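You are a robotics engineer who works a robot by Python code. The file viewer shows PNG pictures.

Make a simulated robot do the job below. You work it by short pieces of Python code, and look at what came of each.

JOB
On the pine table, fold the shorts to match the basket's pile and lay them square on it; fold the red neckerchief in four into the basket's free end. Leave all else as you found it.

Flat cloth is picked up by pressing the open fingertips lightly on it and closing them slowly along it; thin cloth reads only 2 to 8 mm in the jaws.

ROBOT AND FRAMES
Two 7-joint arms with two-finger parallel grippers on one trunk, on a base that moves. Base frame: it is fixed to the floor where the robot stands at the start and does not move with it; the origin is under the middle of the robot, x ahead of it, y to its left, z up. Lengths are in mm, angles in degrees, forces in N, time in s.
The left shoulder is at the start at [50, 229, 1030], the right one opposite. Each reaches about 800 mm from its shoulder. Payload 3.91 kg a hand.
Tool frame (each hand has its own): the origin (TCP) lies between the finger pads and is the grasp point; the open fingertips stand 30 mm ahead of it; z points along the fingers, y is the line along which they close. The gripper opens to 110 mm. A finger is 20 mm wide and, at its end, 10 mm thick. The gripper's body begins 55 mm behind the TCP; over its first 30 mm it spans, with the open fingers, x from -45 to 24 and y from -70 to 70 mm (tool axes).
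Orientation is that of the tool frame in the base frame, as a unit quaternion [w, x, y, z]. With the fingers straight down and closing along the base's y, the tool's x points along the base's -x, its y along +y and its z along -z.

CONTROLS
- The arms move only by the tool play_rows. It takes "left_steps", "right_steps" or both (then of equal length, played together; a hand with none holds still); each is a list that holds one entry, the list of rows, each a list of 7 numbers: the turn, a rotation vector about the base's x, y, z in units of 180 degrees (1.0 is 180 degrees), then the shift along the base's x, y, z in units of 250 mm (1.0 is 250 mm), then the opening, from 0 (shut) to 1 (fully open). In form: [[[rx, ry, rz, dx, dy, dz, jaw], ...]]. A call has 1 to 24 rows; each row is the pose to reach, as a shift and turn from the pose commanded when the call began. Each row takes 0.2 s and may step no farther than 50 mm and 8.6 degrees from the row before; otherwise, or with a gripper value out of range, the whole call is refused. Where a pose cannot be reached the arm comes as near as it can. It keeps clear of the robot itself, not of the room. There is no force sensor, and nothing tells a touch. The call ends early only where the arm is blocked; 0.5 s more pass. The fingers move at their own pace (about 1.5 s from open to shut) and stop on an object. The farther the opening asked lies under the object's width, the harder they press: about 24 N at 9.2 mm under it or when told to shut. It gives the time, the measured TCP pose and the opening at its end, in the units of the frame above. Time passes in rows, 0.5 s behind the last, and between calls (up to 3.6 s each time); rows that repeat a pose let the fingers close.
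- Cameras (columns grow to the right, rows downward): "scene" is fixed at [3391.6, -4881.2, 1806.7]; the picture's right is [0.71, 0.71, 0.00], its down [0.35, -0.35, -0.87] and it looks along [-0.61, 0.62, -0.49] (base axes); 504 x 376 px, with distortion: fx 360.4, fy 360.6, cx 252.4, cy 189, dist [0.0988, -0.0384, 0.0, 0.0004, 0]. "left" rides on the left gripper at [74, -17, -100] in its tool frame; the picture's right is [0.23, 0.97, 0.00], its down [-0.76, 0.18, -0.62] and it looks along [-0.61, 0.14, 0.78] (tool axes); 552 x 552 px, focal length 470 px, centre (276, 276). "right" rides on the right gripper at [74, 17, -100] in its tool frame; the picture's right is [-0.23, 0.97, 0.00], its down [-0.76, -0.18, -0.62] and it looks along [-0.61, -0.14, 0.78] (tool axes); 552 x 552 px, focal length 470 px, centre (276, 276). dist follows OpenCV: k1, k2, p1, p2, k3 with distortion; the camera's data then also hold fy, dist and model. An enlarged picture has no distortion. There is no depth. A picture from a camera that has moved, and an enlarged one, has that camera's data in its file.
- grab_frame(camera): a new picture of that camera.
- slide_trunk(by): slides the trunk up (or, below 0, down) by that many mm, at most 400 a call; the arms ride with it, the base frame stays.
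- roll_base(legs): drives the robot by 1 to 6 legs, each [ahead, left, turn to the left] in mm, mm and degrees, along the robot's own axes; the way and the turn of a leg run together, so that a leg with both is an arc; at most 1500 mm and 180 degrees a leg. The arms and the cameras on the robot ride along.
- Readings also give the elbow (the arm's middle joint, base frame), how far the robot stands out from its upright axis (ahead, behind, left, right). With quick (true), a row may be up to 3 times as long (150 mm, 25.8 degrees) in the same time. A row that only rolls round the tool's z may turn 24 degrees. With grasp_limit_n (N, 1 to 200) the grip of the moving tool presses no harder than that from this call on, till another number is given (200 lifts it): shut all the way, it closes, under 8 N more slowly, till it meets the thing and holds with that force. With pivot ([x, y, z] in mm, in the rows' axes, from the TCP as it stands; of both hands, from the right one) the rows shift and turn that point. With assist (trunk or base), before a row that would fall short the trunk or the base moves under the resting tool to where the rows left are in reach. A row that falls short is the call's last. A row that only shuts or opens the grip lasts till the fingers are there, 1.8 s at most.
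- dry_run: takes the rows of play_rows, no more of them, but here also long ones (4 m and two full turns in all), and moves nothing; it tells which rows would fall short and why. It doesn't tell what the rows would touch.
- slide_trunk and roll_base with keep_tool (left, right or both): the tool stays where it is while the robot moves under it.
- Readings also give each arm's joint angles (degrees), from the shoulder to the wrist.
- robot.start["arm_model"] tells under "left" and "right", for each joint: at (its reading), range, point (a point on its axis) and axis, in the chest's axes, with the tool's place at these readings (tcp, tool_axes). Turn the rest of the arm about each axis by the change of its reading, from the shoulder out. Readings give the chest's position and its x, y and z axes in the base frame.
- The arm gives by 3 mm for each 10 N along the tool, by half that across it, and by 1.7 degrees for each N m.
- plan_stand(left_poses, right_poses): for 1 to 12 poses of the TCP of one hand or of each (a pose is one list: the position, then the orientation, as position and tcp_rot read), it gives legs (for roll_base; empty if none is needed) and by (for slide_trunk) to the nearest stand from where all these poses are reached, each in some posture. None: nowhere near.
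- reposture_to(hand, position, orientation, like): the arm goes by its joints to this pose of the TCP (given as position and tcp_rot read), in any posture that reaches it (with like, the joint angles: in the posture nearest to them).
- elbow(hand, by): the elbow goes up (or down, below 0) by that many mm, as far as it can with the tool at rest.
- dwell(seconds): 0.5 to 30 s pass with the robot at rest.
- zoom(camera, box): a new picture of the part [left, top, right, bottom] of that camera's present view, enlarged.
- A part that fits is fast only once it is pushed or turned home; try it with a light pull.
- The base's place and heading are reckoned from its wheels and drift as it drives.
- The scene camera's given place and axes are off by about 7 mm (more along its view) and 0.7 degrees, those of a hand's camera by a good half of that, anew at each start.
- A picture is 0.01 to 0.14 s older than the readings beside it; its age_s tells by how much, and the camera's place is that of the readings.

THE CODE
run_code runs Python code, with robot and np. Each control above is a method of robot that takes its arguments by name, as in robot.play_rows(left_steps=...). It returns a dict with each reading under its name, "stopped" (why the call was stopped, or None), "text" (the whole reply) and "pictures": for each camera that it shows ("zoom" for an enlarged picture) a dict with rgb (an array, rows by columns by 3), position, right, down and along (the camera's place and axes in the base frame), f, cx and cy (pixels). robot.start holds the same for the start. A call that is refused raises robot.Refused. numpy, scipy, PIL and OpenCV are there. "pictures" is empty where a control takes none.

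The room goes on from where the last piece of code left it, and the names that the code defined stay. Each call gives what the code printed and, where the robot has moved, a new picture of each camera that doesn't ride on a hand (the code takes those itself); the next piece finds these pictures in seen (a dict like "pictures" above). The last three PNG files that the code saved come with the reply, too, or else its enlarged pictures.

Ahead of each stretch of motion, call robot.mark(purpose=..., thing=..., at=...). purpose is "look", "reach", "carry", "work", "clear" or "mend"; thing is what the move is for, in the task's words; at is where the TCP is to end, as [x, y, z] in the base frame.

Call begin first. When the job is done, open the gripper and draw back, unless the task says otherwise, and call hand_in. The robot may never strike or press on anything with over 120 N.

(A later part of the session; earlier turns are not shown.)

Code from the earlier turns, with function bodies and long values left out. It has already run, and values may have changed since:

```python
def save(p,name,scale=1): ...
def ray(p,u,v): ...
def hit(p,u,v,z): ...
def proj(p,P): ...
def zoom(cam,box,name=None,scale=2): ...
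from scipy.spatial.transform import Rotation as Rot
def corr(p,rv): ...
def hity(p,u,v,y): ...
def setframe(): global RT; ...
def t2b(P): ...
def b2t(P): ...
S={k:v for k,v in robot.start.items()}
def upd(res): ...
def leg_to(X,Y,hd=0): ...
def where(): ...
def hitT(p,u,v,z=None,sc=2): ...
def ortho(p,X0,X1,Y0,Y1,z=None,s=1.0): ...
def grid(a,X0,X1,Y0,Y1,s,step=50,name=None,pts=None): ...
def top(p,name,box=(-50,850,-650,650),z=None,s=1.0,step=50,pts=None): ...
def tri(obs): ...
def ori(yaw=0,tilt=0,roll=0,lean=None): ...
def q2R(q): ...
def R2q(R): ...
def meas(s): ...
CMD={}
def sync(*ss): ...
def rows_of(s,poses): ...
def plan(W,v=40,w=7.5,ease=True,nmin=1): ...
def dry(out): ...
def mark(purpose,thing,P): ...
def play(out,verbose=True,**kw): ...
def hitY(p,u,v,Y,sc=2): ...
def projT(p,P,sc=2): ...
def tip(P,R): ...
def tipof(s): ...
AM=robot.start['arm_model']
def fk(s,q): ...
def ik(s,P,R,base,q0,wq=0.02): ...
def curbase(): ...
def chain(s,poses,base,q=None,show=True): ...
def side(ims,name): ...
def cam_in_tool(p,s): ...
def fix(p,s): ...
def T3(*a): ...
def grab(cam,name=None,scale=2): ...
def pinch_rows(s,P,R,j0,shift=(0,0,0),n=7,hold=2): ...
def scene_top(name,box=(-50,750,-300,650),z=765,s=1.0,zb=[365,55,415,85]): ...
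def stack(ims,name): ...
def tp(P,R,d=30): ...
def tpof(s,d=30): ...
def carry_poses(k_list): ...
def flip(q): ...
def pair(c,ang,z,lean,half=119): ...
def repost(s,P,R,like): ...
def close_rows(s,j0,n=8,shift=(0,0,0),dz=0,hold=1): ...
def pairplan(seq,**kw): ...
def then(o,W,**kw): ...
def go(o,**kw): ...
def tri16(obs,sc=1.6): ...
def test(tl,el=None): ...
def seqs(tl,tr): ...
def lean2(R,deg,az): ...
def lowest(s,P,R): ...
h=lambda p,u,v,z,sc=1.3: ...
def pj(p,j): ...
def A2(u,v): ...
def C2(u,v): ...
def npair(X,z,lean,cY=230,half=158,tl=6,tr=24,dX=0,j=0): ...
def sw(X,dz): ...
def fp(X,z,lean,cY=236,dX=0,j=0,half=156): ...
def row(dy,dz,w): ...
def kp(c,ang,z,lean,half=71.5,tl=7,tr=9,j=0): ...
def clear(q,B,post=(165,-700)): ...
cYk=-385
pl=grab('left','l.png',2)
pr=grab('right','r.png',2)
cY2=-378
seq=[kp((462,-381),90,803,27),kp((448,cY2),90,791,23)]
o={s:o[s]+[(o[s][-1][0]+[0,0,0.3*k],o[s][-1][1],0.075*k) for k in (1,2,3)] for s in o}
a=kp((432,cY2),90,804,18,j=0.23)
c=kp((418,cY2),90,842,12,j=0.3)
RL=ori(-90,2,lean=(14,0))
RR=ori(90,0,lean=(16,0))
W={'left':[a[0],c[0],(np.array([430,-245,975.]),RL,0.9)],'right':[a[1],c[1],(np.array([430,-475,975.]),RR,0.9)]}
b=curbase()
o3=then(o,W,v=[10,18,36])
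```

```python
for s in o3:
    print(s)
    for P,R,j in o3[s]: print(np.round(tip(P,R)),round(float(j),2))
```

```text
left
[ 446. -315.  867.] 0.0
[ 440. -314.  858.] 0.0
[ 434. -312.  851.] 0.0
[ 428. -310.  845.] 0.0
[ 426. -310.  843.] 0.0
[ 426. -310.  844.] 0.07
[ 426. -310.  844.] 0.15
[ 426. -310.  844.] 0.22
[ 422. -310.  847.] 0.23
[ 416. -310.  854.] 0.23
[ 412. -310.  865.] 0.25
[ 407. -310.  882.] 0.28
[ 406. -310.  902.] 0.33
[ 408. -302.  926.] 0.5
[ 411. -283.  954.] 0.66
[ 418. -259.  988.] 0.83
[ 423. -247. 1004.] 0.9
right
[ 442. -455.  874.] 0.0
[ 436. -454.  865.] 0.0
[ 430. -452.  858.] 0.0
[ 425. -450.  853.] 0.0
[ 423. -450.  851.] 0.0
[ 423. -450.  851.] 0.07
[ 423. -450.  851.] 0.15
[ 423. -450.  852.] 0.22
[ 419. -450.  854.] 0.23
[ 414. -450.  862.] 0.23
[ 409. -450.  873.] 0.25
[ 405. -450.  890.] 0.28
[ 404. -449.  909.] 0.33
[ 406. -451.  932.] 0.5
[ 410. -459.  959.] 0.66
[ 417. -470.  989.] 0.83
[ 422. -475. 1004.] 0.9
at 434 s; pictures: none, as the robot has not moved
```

```python
for s in o3:
    print(s)
    for P,R,j in o3[s]: print(np.round(P+30*R.as_matrix()[:,2]),round(float(j),2))
```

```text
left
[ 478. -313.  815.] 0.0
[ 469. -311.  805.] 0.0
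[ 460. -309.  796.] 0.0
[ 453. -308.  790.] 0.0
[ 450. -307.  787.] 0.0
[ 450. -307.  788.] 0.07
[ 450. -307.  788.] 0.15
[ 450. -307.  788.] 0.22
[ 444. -307.  790.] 0.23
[ 436. -307.  797.] 0.23
[ 429. -307.  807.] 0.25
[ 422. -307.  823.] 0.28
[ 419. -307.  842.] 0.33
[ 421. -298.  867.] 0.5
[ 425. -281.  896.] 0.66
[ 433. -258.  929.] 0.83
[ 437. -246.  946.] 0.9
right
[ 474. -456.  822.] 0.0
[ 465. -454.  812.] 0.0
[ 457. -452.  803.] 0.0
[ 450. -451.  797.] 0.0
[ 446. -450.  795.] 0.0
[ 446. -450.  795.] 0.07
[ 446. -450.  795.] 0.15
[ 446. -450.  796.] 0.22
[ 441. -450.  797.] 0.23
[ 434. -450.  804.] 0.23
[ 427. -450.  814.] 0.25
[ 420. -450.  830.] 0.28
[ 417. -450.  850.] 0.33
[ 420. -454.  873.] 0.5
[ 425. -461.  900.] 0.66
[ 433. -471.  931.] 0.83
[ 438. -475.  946.] 0.9
at 434 s; pictures: none, as the robot has not moved
```

```python
oa={s:o3[s][:5] for s in o3}; ob={s:o3[s][5:] for s in o3}
mark('carry','red neckerchief',oa['left'][-1][0])
go(oa)
mark('clear','red neckerchief',(430,-245,975))
go(ob)
pl=grab('left','l.png',2); pr=grab('right','r.png',2)
top(pr,'t.png',box=(340,700,-620,-180),z=780,s=2.5,step=20)
```

```text
5 rows; every row is in reach
left [ 437.7 -302.9  815.1] err [-0.2  0.4  0.3] rot 0.2 w 3.5 j [81.0, 0.5, -94.6, 49.7, 68.5, -63.5, -26.2] elb [ 198.7  -33.2 1037.9]
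right [ 435.2 -455.4  821.7] err [ 0.3 -0.6 -0.2] rot 0.3 w 3.5 j [74.4, 25.2, -77.6, 57.6, 75.5, -62.8, -70.7] elb [  76.6 -575.5 1015.2]
12 rows; every row is in reach
left [ 430.4 -244.8  975.8] err [0.4 0.2 0.8] rot 0.2 w 98.8 j [96.5, 7.1, -87.0, 54.0, 82.4, -87.5, -33.5] elb [ 206.4    0.8 1122.8]
right [ 430.4 -475.9  975.6] err [ 0.4 -0.9  0.6] rot 0.3 w 99.2 j [92.2, 21.6, -78.3, 52.4, 78.3, -86.3, -69.5] elb [  95.4 -560.4 1103.1]
at 442 s; pictures: scene, l.png, r.png, t.png
```

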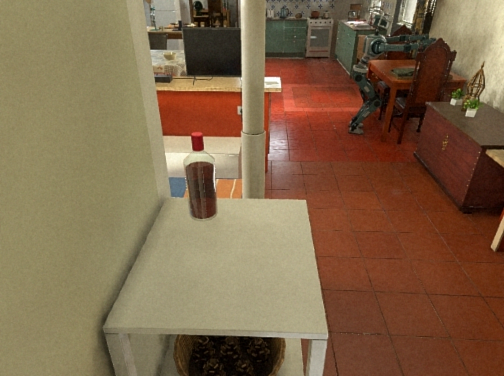

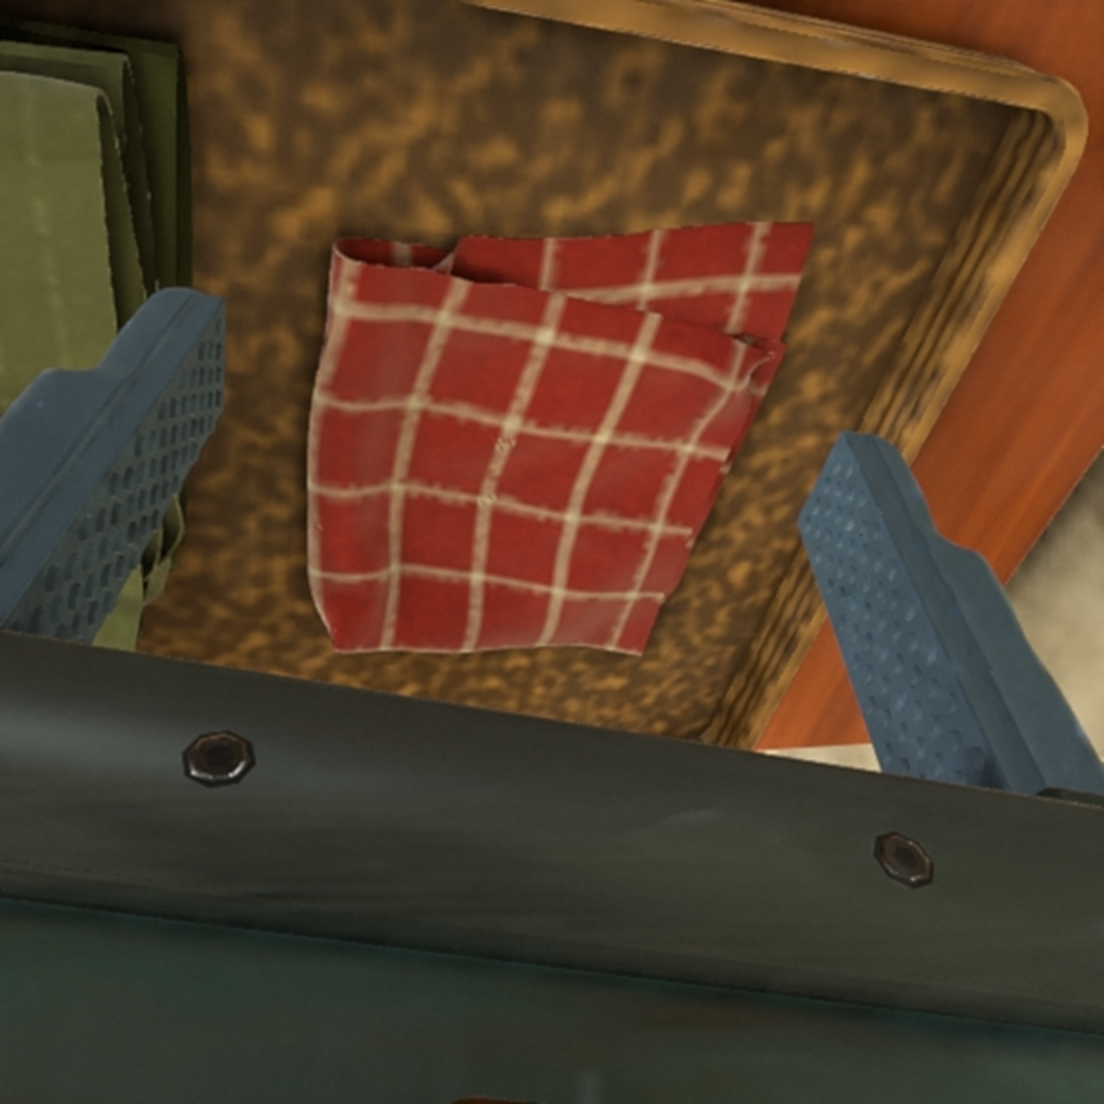

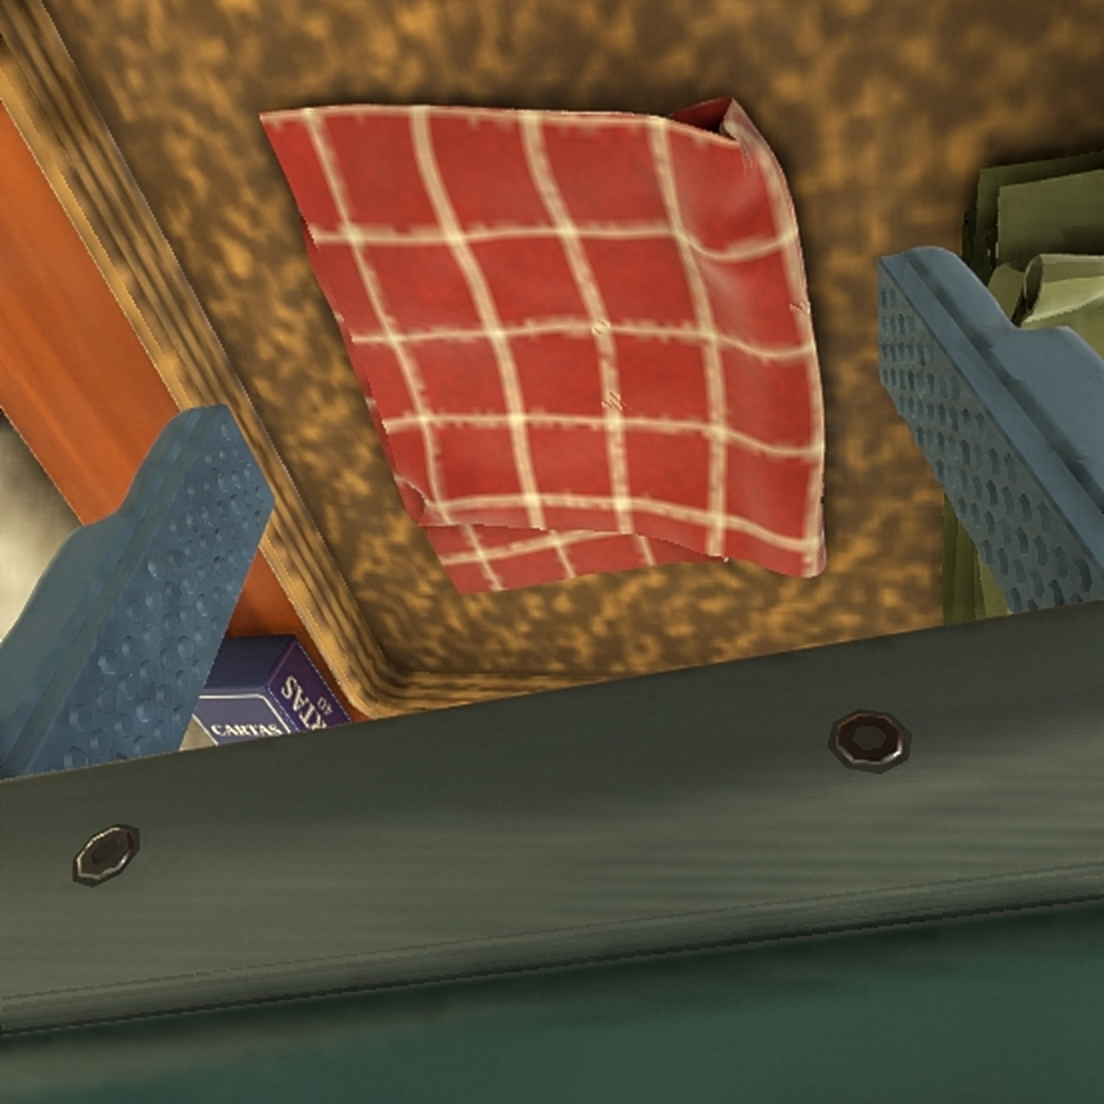

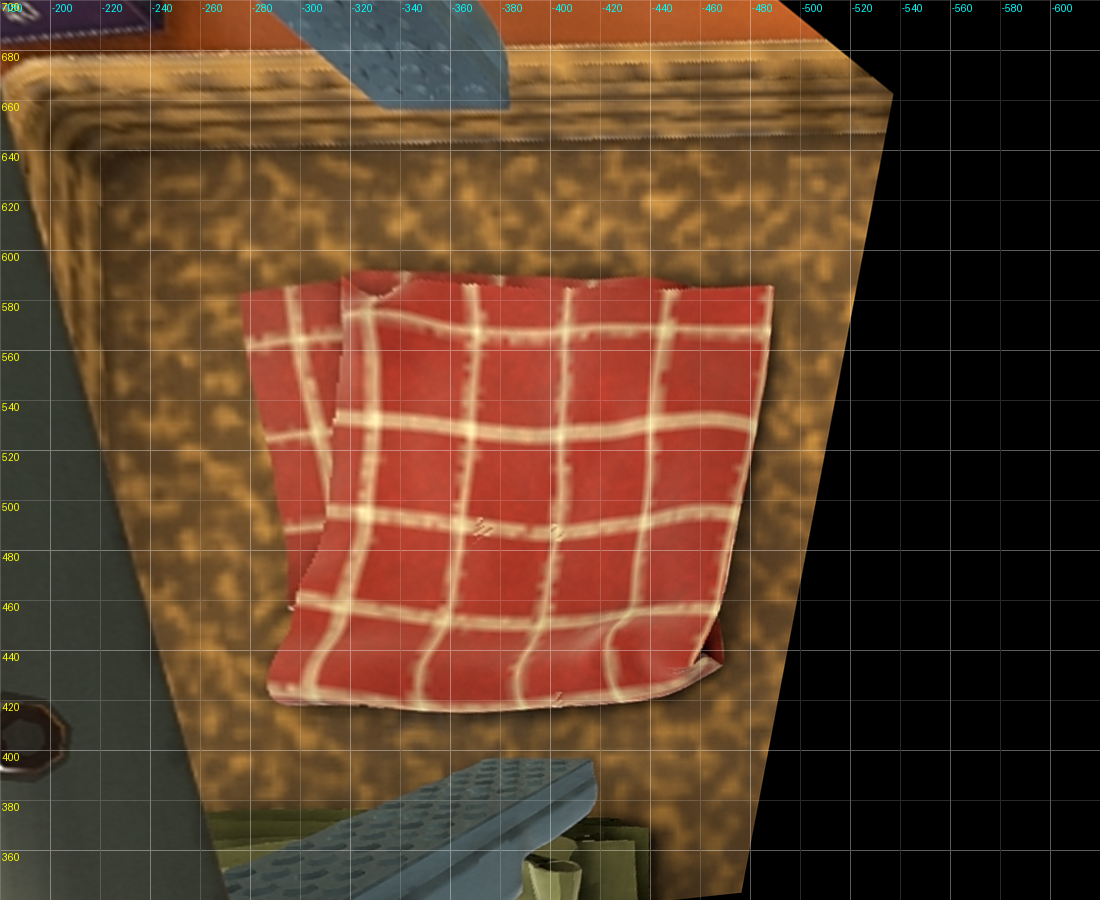

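```python
top(pl,'t.png',box=(340,700,-620,-180),z=775,s=2.5,step=20)
pts={'D':((812,224),(462,594)),'C':((785,345),(422,524)),'farR':((642,655),(261,115)),'nearL':((334,243),(822,572)),'nearR':((335,650),(733,99)),
'x1':((644,352),(478,500)),'x2':((601,440),(526,418)),'x3':((572,517),(503,333)),'x4':((565,592),(457,236)),'x5':((415,404),(717,432)),'x6':((399,488),(711,338))}
for k,(a,b) in pts.items():
    print(k,tri([(pl,*a),(pr,*b)]))
z1=zoom('left',[330,90,430,210],'z1.png',2)
z2=zoom('left',[150,100,290,200],'z2.png',2)
```

```text
D (array([ 584.5, -271.1,  775.4]), [0.3, 0.3])
C (array([ 589.5, -316.4,  779.9]), [2.0, 2.0])
farR (array([ 583. , -489.7,  784.7]), [1.2, 1.2])
nearL (array([ 419., -295.,  786.]), [0.0, 0.0])
nearR (array([ 432.1, -472.5,  794.6]), [0.7, 0.7])
x1 (array([ 547. , -330.2,  777.2]), [9.4, 9.4])
x2 (array([ 527.3, -366.6,  778.7]), [2.3, 2.3])
x3 (array([ 524.4, -404.5,  781.9]), [1.8, 1.8])
x4 (array([ 528.8, -443.1,  787.4]), [2.6, 2.6])
x5 (array([ 453.1, -356.4,  778.6]), [0.4, 0.4])
x6 (array([ 450.9, -394.8,  779.9]), [1.2, 1.2])
at 442 s; pictures: t.png, z1.png, z2.png
```

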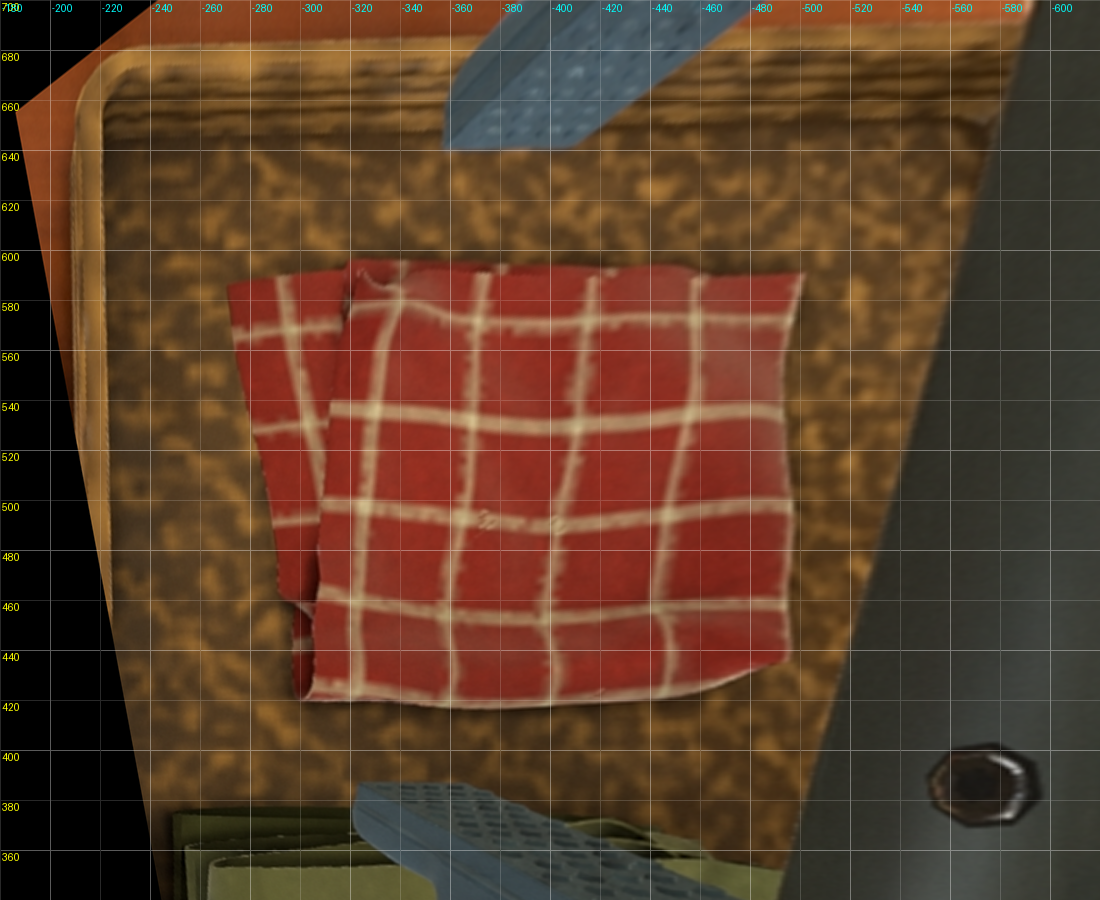

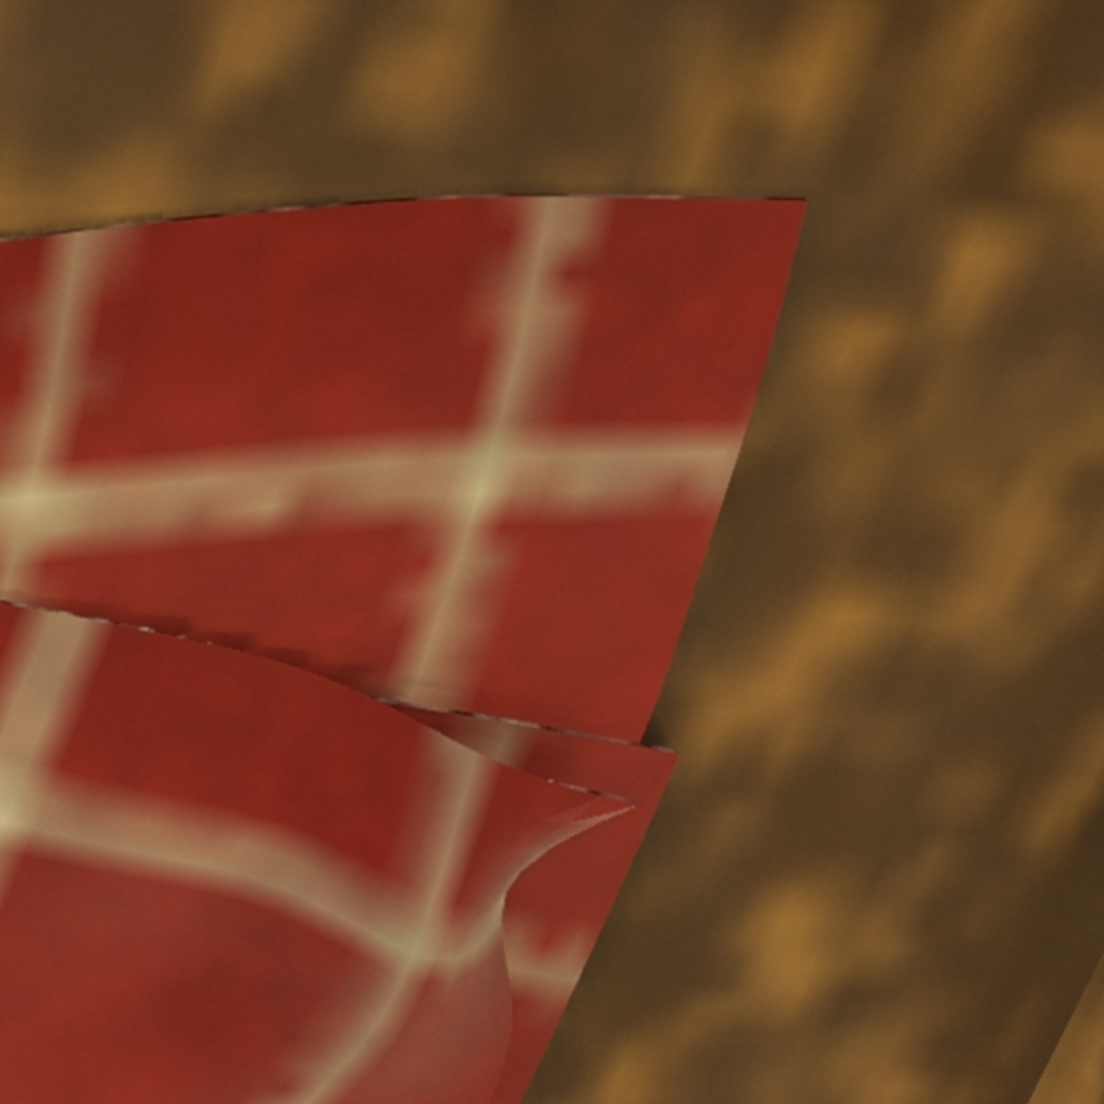

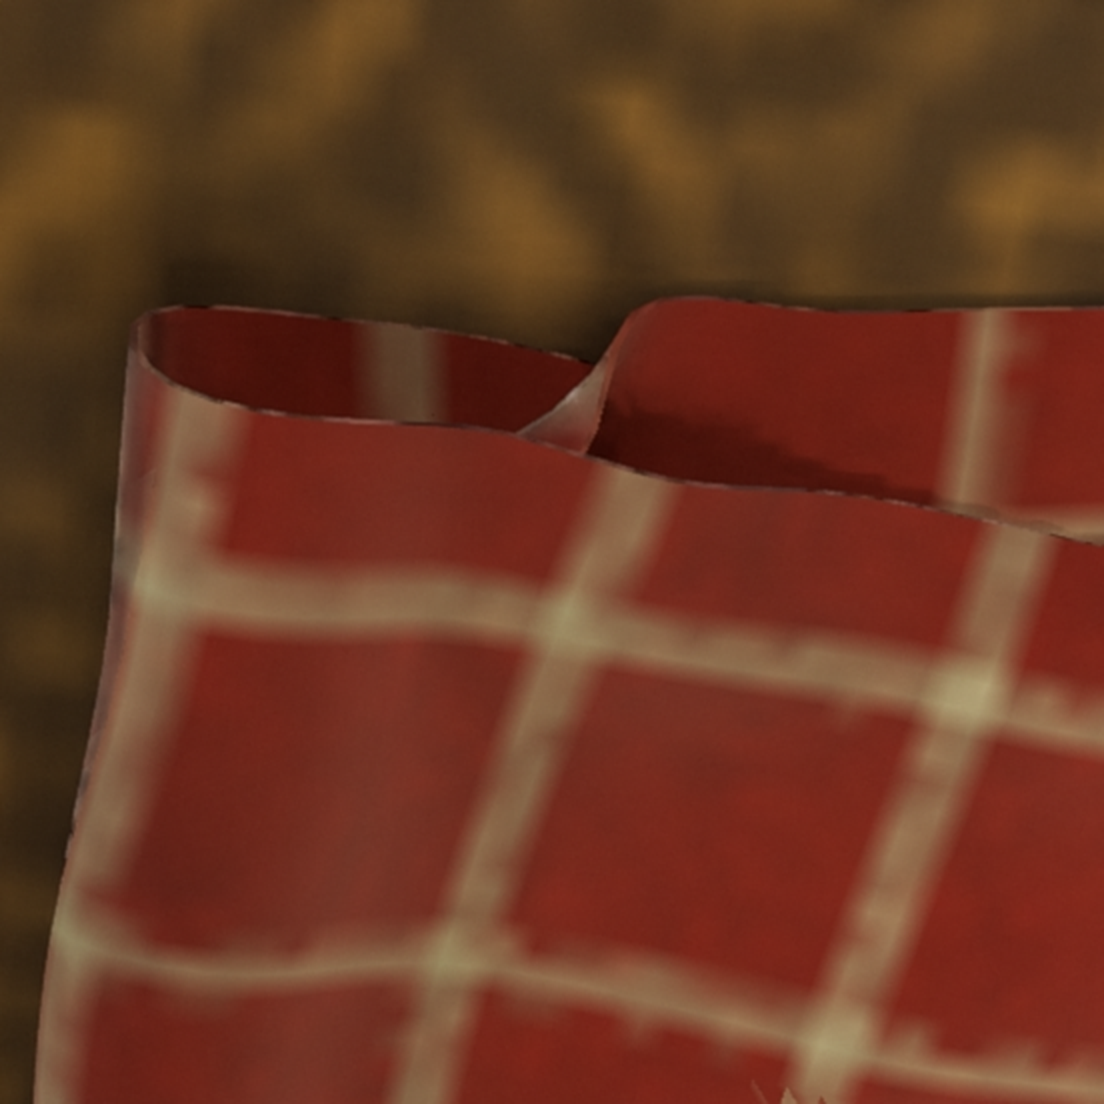

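```python
import cv2
def ncc_plane(box,zs):
    out=[]
    for z in zs:
        a=ortho(pl,*box,z=z,s=1.5); b=ortho(pr,*box,z=z,s=1.5)
        a=np.asarray(a).astype(np.float32).mean(2); b=np.asarray(b).astype(np.float32).mean(2)
        a=cv2.GaussianBlur(a,(0,0),1.5)-cv2.GaussianBlur(a,(0,0),10); b=cv2.GaussianBlur(b,(0,0),1.5)-cv2.GaussianBlur(b,(0,0),10)
        m=8
        r=cv2.matchTemplate(a[:, m:-m],b[m:-m,m:-m],cv2.TM_CCOEFF_NORMED)
        out.append((round(float(r.max()),2),float(z),int(r.argmax())-m))
    return sorted(out)[-3:]
for nm,box in {'left of D':(500,610,-268,-228),'far':(600,638,-350,-240),'farR':(600,638,-520,-420),'right':(520,620,-530,-500),'near':(385,410,-470,-420)}.items():
    print(nm,ncc_plane(box,np.arange(758,785,1.0)))
z1=zoom('right',[290,20,420,150],'z1.png',2)
z2=zoom('right',[110,20,270,180],'z2.png',2)
print(S['chest'] if 'chest' in S else [k for k in S])
```

```text
left of D [(0.92, 775.0, -1), (0.93, 773.0, -1), (0.98, 774.0, -1)]
far [(0.85, 773.0, -1), (0.97, 775.0, -1), (0.98, 774.0, -1)]
farR [(0.91, 774.0, -2), (0.94, 776.0, -3), (0.99, 775.0, -2)]
right [(0.49, 760.0, -8), (0.52, 758.0, -4), (0.57, 759.0, -8)]
near [(0.85, 772.0, -1), (0.96, 774.0, -1), (0.97, 773.0, -1)]
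['stopped', 'text', 'time', 'left_position', 'left_tcp_rot', 'left_width', 'left_joint angles', 'left_elbow', 'right_position', 'right_tcp_rot', 'right_width', 'right_joint angles', 'right_elbow', 'trunk travel left (down, up)', 'robot x, y, heading', 'stands out', 'chest position', 'chest axes', 'pictures', 'arm_model', 'cut short', "right joints allow a turn about the tool's z of", 'stopped in leg 1', "left joints allow a turn about the tool's z of"]
at 442 s; pictures: z1.png, z2.png
```

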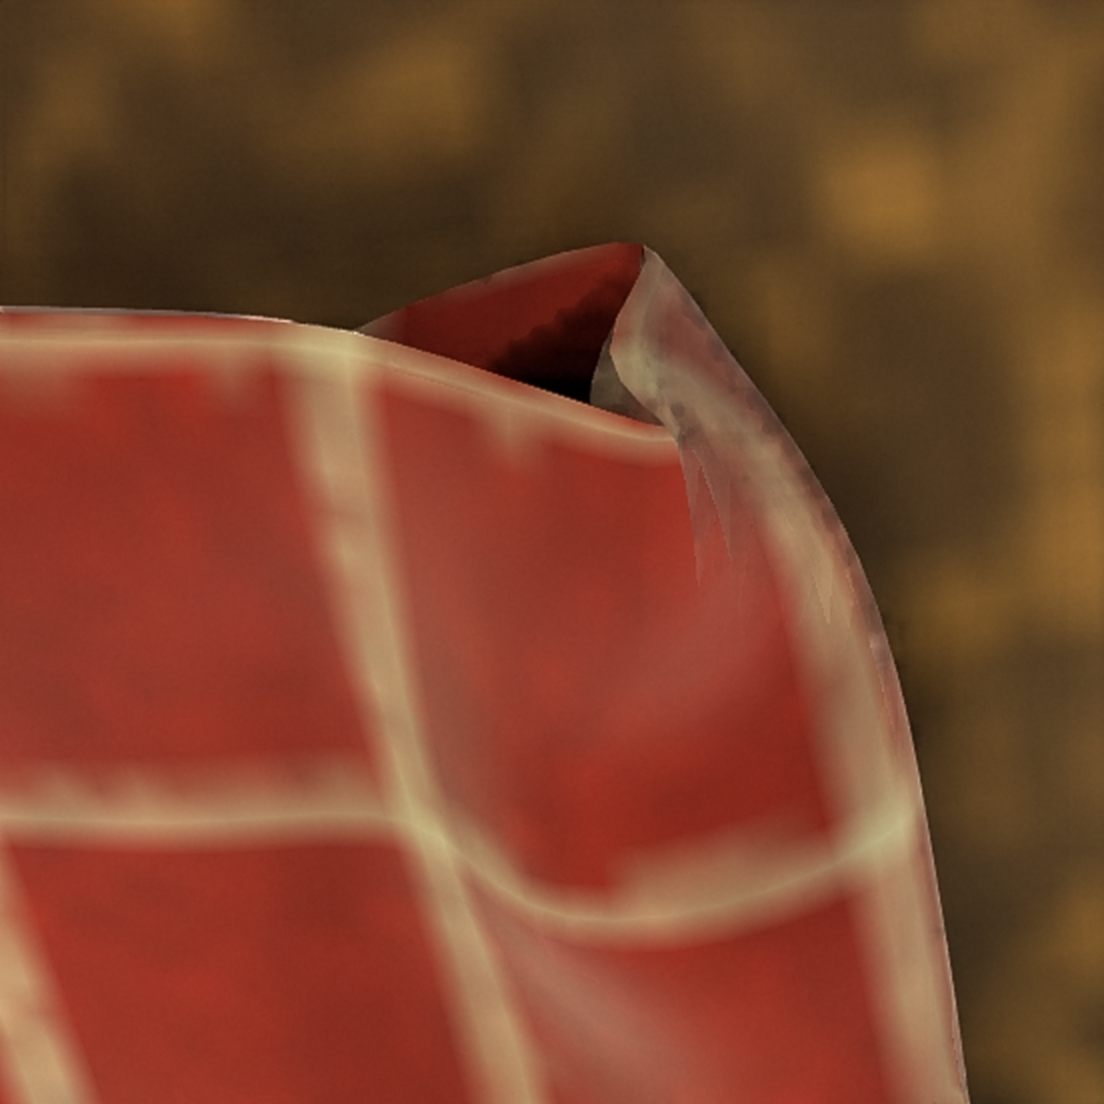

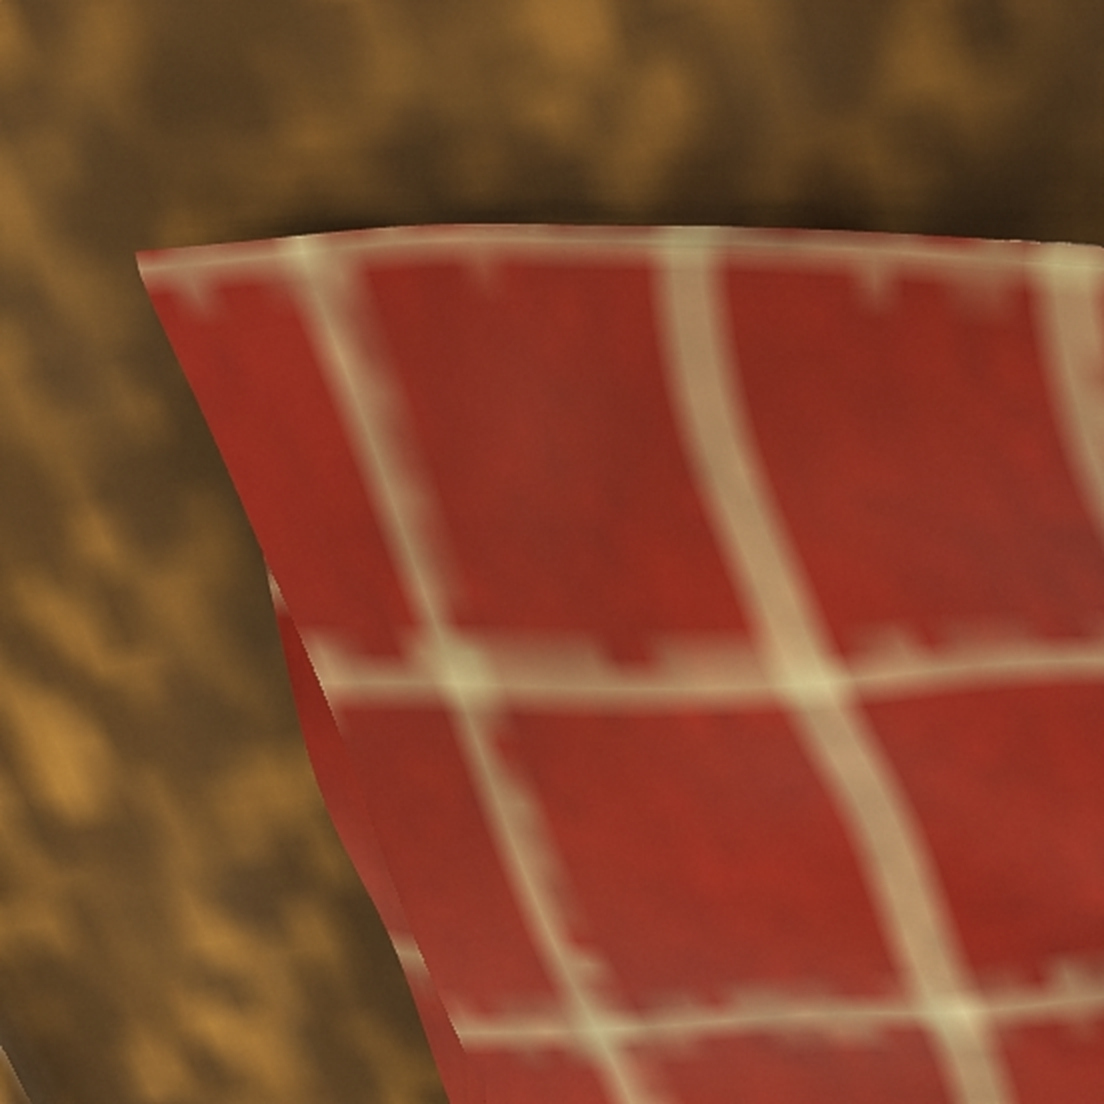

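```python
print(curbase()); print(AM['right']['range'], AM['left']['range'])
B=curbase()
for lean in (30,35,40,45,50):
  for yaw in (90,120,150,180):
    R=ori(yaw,0,lean=(lean,-5)); P=tp((555,-505,786),R)
    q,e,er,el=ik('right',P,R,B,np.array(S['right_joint angles']))
    print('R',lean,yaw,np.round(q),round(e,1),round(er,1),np.round(el),np.round(lowest('right',P,R)[0]))
for lean in (30,35,40,45,50):
  for yaw in (-90,-120,-150,-180):
    R=ori(yaw,0,lean=(lean,-26)); P=tp((555,-280,783),R)
    q,e,er,el=ik('left',P,R,B,np.array(S['left_joint angles']))
    print('L',lean,yaw,np.round(q),round(e,1),round(er,1),np.round(el),np.round(lowest('left',P,R)[0]))
```

```text
(np.float64(-187.2982104861179), np.float64(-176.67829620159313), np.float64(-9.799999999999997), 1087.2)
[[-66.0, 170.0], [-23.0, 147.0], [-147.0, 147.0], [2.0, 144.0], [-164.0, 164.0], [-115.0, 115.0], [-172.0, 172.0]] [[-66.0, 170.0], [-23.0, 147.0], [-147.0, 147.0], [2.0, 144.0], [-164.0, 164.0], [-115.0, 115.0], [-172.0, 172.0]]
R 30 90 [ 79.   2. -76.   8.  74. -49. -94.] 21.7 1.9 [ 126. -452. 1031.] [ 452. -457.  823.]
R 30 120 [  79.    2.  -75.    8.   73.  -49. -124.] 21.7 1.9 [ 126. -452. 1031.] [ 441. -498.  818.]
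R 30 150 [  79.    2.  -82.    8.   80.  -48. -153.] 21.7 1.9 [ 126. -452. 1031.] [ 448. -540.  824.]
R 30 180 [  81.    7. -100.   20.   90.  -46. -172.] 24.6 2.7 [ 121. -482. 1036.] [ 474. -432.  834.]
R 35 90 [ 78.   2. -75.   8.  73. -44. -94.] 10.6 0.9 [ 125. -452. 1026.] [ 450. -457.  813.]
R 35 120 [  78.    2.  -76.    8.   74.  -44. -124.] 10.6 0.9 [ 125. -452. 1026.] [ 438. -498.  808.]
R 35 150 [  78.    2.  -80.    8.   78.  -44. -153.] 10.6 0.9 [ 125. -452. 1026.] [ 445. -540.  815.]
R 35 180 [  80.    8. -101.   20.   90.  -41. -172.] 13.7 1.4 [ 120. -484. 1032.] [ 471. -432.  826.]
R 40 90 [ 77.   3. -79.  10.  75. -39. -91.] 0.2 0.0 [ 122. -460. 1018.] [ 448. -457.  804.]
R 40 120 [  77.    3.  -80.   11.   76.  -39. -121.] 0.3 0.0 [ 122. -460. 1018.] [ 437. -498.  798.]
R 40 150 [  77.    3.  -80.   11.   76.  -39. -151.] 0.3 0.0 [ 122. -461. 1018.] [ 443. -540.  806.]
R 40 180 [  79.    8. -100.   20.   89.  -36. -172.] 3.3 0.3 [ 118. -485. 1025.] [ 467. -431.  818.]
R 45 90 [ 74.  12. -83.  29.  65. -35. -74.] 0.0 0.0 [ 107. -508. 1006.] [ 447. -457.  794.]
R 45 120 [  75.   12.  -86.   29.   67.  -34. -104.] 0.0 0.0 [ 107. -508. 1009.] [ 436. -498.  787.]
R 45 150 [  76.   12.  -88.   29.   69.  -34. -133.] 0.0 0.0 [ 108. -508. 1011.] [ 442. -540.  796.]
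R 45 180 [  76.   12.  -90.   29.   70.  -33. -163.] 0.0 0.0 [ 109. -508. 1013.] [ 465. -431.  810.]
R 50 90 [ 72.  16. -83.  37.  54. -31. -63.] 0.0 0.0 [  97. -526.  997.] [ 446. -457.  784.]
R 50 120 [ 74.  16. -89.  37.  58. -29. -91.] 0.0 0.0 [  99. -527. 1004.] [ 437. -498.  777.]
R 50 150 [  76.   16.  -94.   37.   61.  -28. -120.] 0.0 0.0 [ 101. -527. 1011.] [ 441. -540.  787.]
R 50 180 [  77.   16.  -99.   37.   64.  -27. -148.] 0.0 0.0 [ 102. -527. 1017.] [ 463. -431.  802.]
L 30 -90 [ 79. -12. -85.   8.  79. -49. -59.] 14.1 1.3 [ 175.  -94. 1030.] [ 456. -242.  820.]
L 30 -120 [ 78. -12. -83.   8.  77. -49. -89.] 14.1 1.3 [ 175.  -94. 1030.] [ 442. -270.  820.]
L 30 -150 [  78.  -12.  -84.    8.   77.  -49. -119.] 14.1 1.3 [ 175.  -94. 1030.] [ 453. -228.  815.]
L 30 -180 [  79.  -12.  -92.    8.   86.  -48. -149.] 14.1 1.3 [ 175.  -94. 1030.] [ 480. -196.  821.]
L 35 -90 [ 78. -12. -88.   8.  80. -44. -58.] 2.8 0.2 [ 174.  -93. 1024.] [ 453. -240.  811.]
L 35 -120 [ 78. -12. -87.   8.  79. -44. -88.] 2.8 0.2 [ 174.  -93. 1024.] [ 440. -268.  811.]
L 35 -150 [  78.  -12.  -86.    8.   78.  -44. -118.] 2.8 0.2 [ 175.  -93. 1024.] [ 451. -227.  805.]
L 35 -180 [  78.  -12.  -89.    8.   81.  -44. -148.] 2.8 0.2 [ 175.  -92. 1024.] [ 478. -194.  812.]
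L 40 -90 [ 77.  -3. -92.  27.  71. -40. -42.] 0.0 0.0 [ 192.  -44. 1017.] [ 451. -240.  801.]
L 40 -120 [ 77.  -3. -94.  27.  72. -39. -71.] 0.0 0.0 [ 192.  -44. 1018.] [ 438. -268.  801.]
L 40 -150 [  78.   -3.  -95.   27.   74.  -39. -101.] 0.0 0.0 [ 192.  -44. 1020.] [ 449. -226.  795.]
L 40 -180 [  78.   -3.  -97.   27.   75.  -38. -131.] 0.0 0.0 [ 192.  -44. 1021.] [ 476. -193.  802.]
L 45 -90 [ 76.   2. -94.  37.  61. -35. -30.] 0.0 0.0 [ 196.  -19. 1011.] [ 450. -239.  791.]
L 45 -120 [ 77.   2. -98.  37.  64. -34. -59.] 0.0 0.0 [ 197.  -20. 1016.] [ 437. -267.  792.]
L 45 -150 [  78.    2. -101.   37.   67.  -33.  -88.] 0.0 0.0 [ 198.  -20. 1021.] [ 449. -226.  784.]
L 45 -180 [  79.    2. -104.   37.   69.  -32. -118.] 0.0 0.0 [ 199.  -21. 1025.] [ 475. -193.  793.]
L 50 -90 [ 74.   5. -92.  43.  49. -32. -20.] 0.0 0.0 [ 196.   -2. 1001.] [ 450. -239.  781.]
L 50 -120 [  77.    5. -100.   43.   53.  -30.  -47.] 0.0 0.0 [ 199.   -4. 1012.] [ 437. -267.  782.]
L 50 -150 [  79.    4. -107.   43.   57.  -28.  -74.] 0.0 0.0 [ 201.   -7. 1023.] [ 449. -226.  774.]
L 50 -180 [  81.    4. -113.   43.   60.  -26. -101.] 0.0 0.0 [ 203.  -11. 1033.] [ 474. -193.  783.]
at 442 s; pictures: none, as the robot has not moved
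```

```python
RL=ori(-206,0,lean=(41,-26)); RR=ori(176,0,lean=(44,-4))
PIN=np.array([560,-279,771.]); PU0=np.array([555,-507,777.]); PU1=np.array([555,-473,777.])
for s,P,R in (('left',PIN,RL),('right',PU0,RR),('right',PU1,RR)):
    T=tip(P,R); q,e,er,el=ik(s,T,R,B,np.array(S[s+'_joint angles']))
    print(s,np.round(T),np.round(R.as_matrix(),2).tolist(),np.round(q),round(e,1),[np.round(a) for a in lowest(s,T,R)])
from scipy.spatial.transform import Slerp
def mid(Ra,Rb,t): return Slerp([0,1],Rot.concatenate([Ra,Rb]))(t)
up=np.array([0,0,22.])
Wq={'left':[(tip(PIN,RL)+[-35,10,85],mid(CMD['left'][1],RL,0.72),0.1),(tip(PIN+up,RL),RL,0)],
    'right':[(tip(PU0,RR)+[-35,5,85],mid(CMD['right'][1],RR,0.72),0.1),(tip(PU0+up,RR),RR,0)]}
oq=plan(Wq,v=35,w=8); d=dry(oq)
for s in oq:
    print(s)
    for P,R,j in oq[s]: print(np.round(P+30*R.as_matrix()[:,2]),[np.round(a) for a in lowest(s,P,R)],round(float(j),2))
```

```text
left [ 549. -274.  800.] [[0.68, -0.44, 0.59], [-0.33, -0.9, -0.29], [0.66, -0.0, -0.75]] [  76.  -11.  -92.    9.   81.  -36. -172.] 1.2 [array([ 517., -180.,  812.]), array([ 554., -237.,  899.])]
right [ 541. -506.  806.] [[0.72, -0.07, 0.69], [-0.05, -1.0, -0.05], [0.69, -0.0, -0.72]] [  77.    7.  -93.   17.   84.  -32. -172.] 1.0 [array([ 466., -571.,  814.]), array([ 525., -504.,  903.])]
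right [ 541. -472.  806.] [[0.72, -0.07, 0.69], [-0.05, -1.0, -0.05], [0.69, -0.0, -0.72]] [  76.    6.  -88.   22.   71.  -34. -162.] 0.1 [array([ 466., -537.,  814.]), array([ 525., -470.,  903.])]
16 rows; every row is in reach
left
[ 442. -247.  944.] [array([ 355., -215., 1007.]), array([ 387., -149., 1042.])] 0.86
[ 451. -248.  939.] [array([ 351., -276.,  998.]), array([ 396., -184., 1038.])] 0.78
[ 459. -249.  934.] [array([ 355., -268.,  987.]), array([ 408., -183., 1034.])] 0.71
[ 468. -251.  927.] [array([ 360., -259.,  976.]), array([ 421., -184., 1028.])] 0.63
[ 477. -252.  920.] [array([ 366., -249.,  964.]), array([ 434., -185., 1022.])] 0.56
[ 486. -254.  912.] [array([ 375., -240.,  952.]), array([ 447., -186., 1016.])] 0.49
[ 494. -257.  903.] [array([ 384., -230.,  940.]), array([ 460., -189., 1009.])] 0.41
[ 503. -259.  894.] [array([ 396., -221.,  928.]), array([ 472., -192., 1001.])] 0.34
[ 512. -262.  884.] [array([ 408., -213.,  916.]), array([ 485., -197.,  993.])] 0.27
[ 521. -264.  874.] [array([ 422., -205.,  904.]), array([ 497., -201.,  985.])] 0.19
[ 529. -267.  863.] [array([ 437., -197.,  893.]), array([ 508., -207.,  977.])] 0.12
[ 538. -270.  852.] [array([ 454., -191.,  881.]), array([ 520., -213.,  967.])] 0.08
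[ 546. -274.  838.] [array([ 471., -186.,  868.]), array([ 530., -219.,  955.])] 0.06
[ 555. -277.  823.] [array([ 489., -183.,  855.]), array([ 540., -226.,  942.])] 0.03
[ 563. -281.  807.] [array([ 508., -181.,  840.]), array([ 550., -234.,  928.])] 0.01
[ 567. -282.  800.] [array([ 517., -180.,  834.]), array([ 554., -237.,  921.])] 0.0
right
[ 442. -477.  944.] [array([ 349., -435., 1004.]), array([ 379., -534., 1043.])] 0.86
[ 450. -481.  941.] [array([ 351., -444.,  996.]), array([ 389., -538., 1041.])] 0.78
[ 457. -485.  936.] [array([ 354., -454.,  987.]), array([ 399., -541., 1038.])] 0.71
[ 464. -488.  930.] [array([ 358., -464.,  977.]), array([ 409., -544., 1033.])] 0.63
[ 472. -491.  923.] [array([ 363., -474.,  967.]), array([ 419., -546., 1028.])] 0.56
[ 480. -494.  915.] [array([ 369., -484.,  956.]), array([ 429., -548., 1022.])] 0.49
[ 488. -497.  907.] [array([ 375., -494.,  944.]), array([ 439., -549., 1016.])] 0.41
[ 497. -499.  898.] [array([ 383., -504.,  933.]), array([ 450., -549., 1008.])] 0.34
[ 505. -501.  889.] [array([ 391., -515.,  921.]), array([ 460., -550., 1000.])] 0.27
[ 513. -503.  879.] [array([ 401., -524.,  910.]), array([ 470., -549.,  992.])] 0.19
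[ 522. -504.  869.] [array([ 411., -534.,  899.]), array([ 479., -548.,  984.])] 0.12
[ 531. -505.  858.] [array([ 422., -543.,  887.]), array([ 489., -547.,  974.])] 0.08
[ 540. -506.  845.] [array([ 434., -552.,  873.]), array([ 499., -545.,  962.])] 0.06
[ 549. -507.  829.] [array([ 446., -560.,  858.]), array([ 509., -543.,  948.])] 0.03
[ 558. -507.  813.] [array([ 460., -568.,  843.]), array([ 518., -541.,  932.])] 0.01
[ 562. -508.  806.] [array([ 466., -571.,  836.]), array([ 525., -504.,  925.])] 0.0
at 442 s; pictures: scene
```

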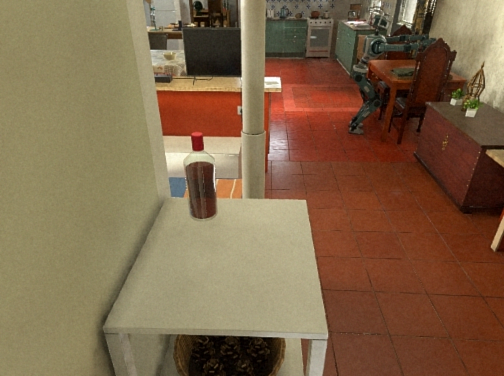

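```python
RL=ori(-202,0,lean=(42,-26)); RR=ori(172,0,lean=(45,-5))
PIN=np.array([552,-280,771.]); PU0=np.array([549,-506,777.]); PU1=np.array([549,-472,777.])
for s,P,R in (('left',PIN,RL),('right',PU0,RR),('right',PU1,RR)):
    T=tip(P,R); q,e,er,el=ik(s,T,R,B,np.array(S[s+'_joint angles']))
    print(s,np.round(T),np.round(q),round(e,1),[np.round(a) for a in lowest(s,T,R)])
Wq={'left':[(tip(PIN,RL)+[-35,10,85],mid(CMD['left'][1],RL,0.72),0.05),(tip(PIN+up,RL),RL,0)],
    'right':[(tip(PU0,RR)+[-35,5,85],mid(CMD['right'][1],RR,0.72),0.05),(tip(PU0+up,RR),RR,0)]}
oq=plan(Wq,v=35,w=8)
o2=then(oq,{'left':[(tip(PIN,RL),RL,0)]*2,'right':[(tip(PU0,RR),RR,0),(tip(PU1,RR),RR,0)]},v=12)
d=dry(o2)
if 'every row' in d['text']:
    mark('reach','red neckerchief',tip(PU0+up,RR))
    go(oq)
    pl2=grab('left','l.png',2); pr2=grab('right','r.png',2)
```

```text
left [ 541. -274.  800.] [  77.   -3.  -98.   26.   75.  -35. -153.] 0.1 [array([ 504., -182.,  808.]), array([ 544., -232.,  897.])]
right [ 535. -505.  805.] [  76.   12.  -89.   27.   71.  -33. -157.] 0.0 [array([ 456., -566.,  810.]), array([ 512., -541.,  902.])]
right [ 535. -471.  805.] [  77.   10.  -93.   31.   67.  -34. -147.] 0.0 [array([ 456., -532.,  810.]), array([ 512., -507.,  902.])]
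22 rows; every row is in reach
16 rows; every row is in reach
left [ 541.1 -273.7  822.2] err [0.1 0.2 0.2] rot 0.4 w 0.0 j [79.6, -0.1, -97.5, 31.6, 73.0, -37.8, -149.8] elb [ 195.8  -36.2 1029.1]
right [ 534.8 -505.2  826.8] err [-0.1  0.1 -0.5] rot 0.3 w 0.0 j [77.0, 13.1, -86.9, 31.1, 67.0, -36.0, -154.0] elb [ 106.6 -515.8 1018.9]
at 446 s; pictures: scene, l.png, r.png
```

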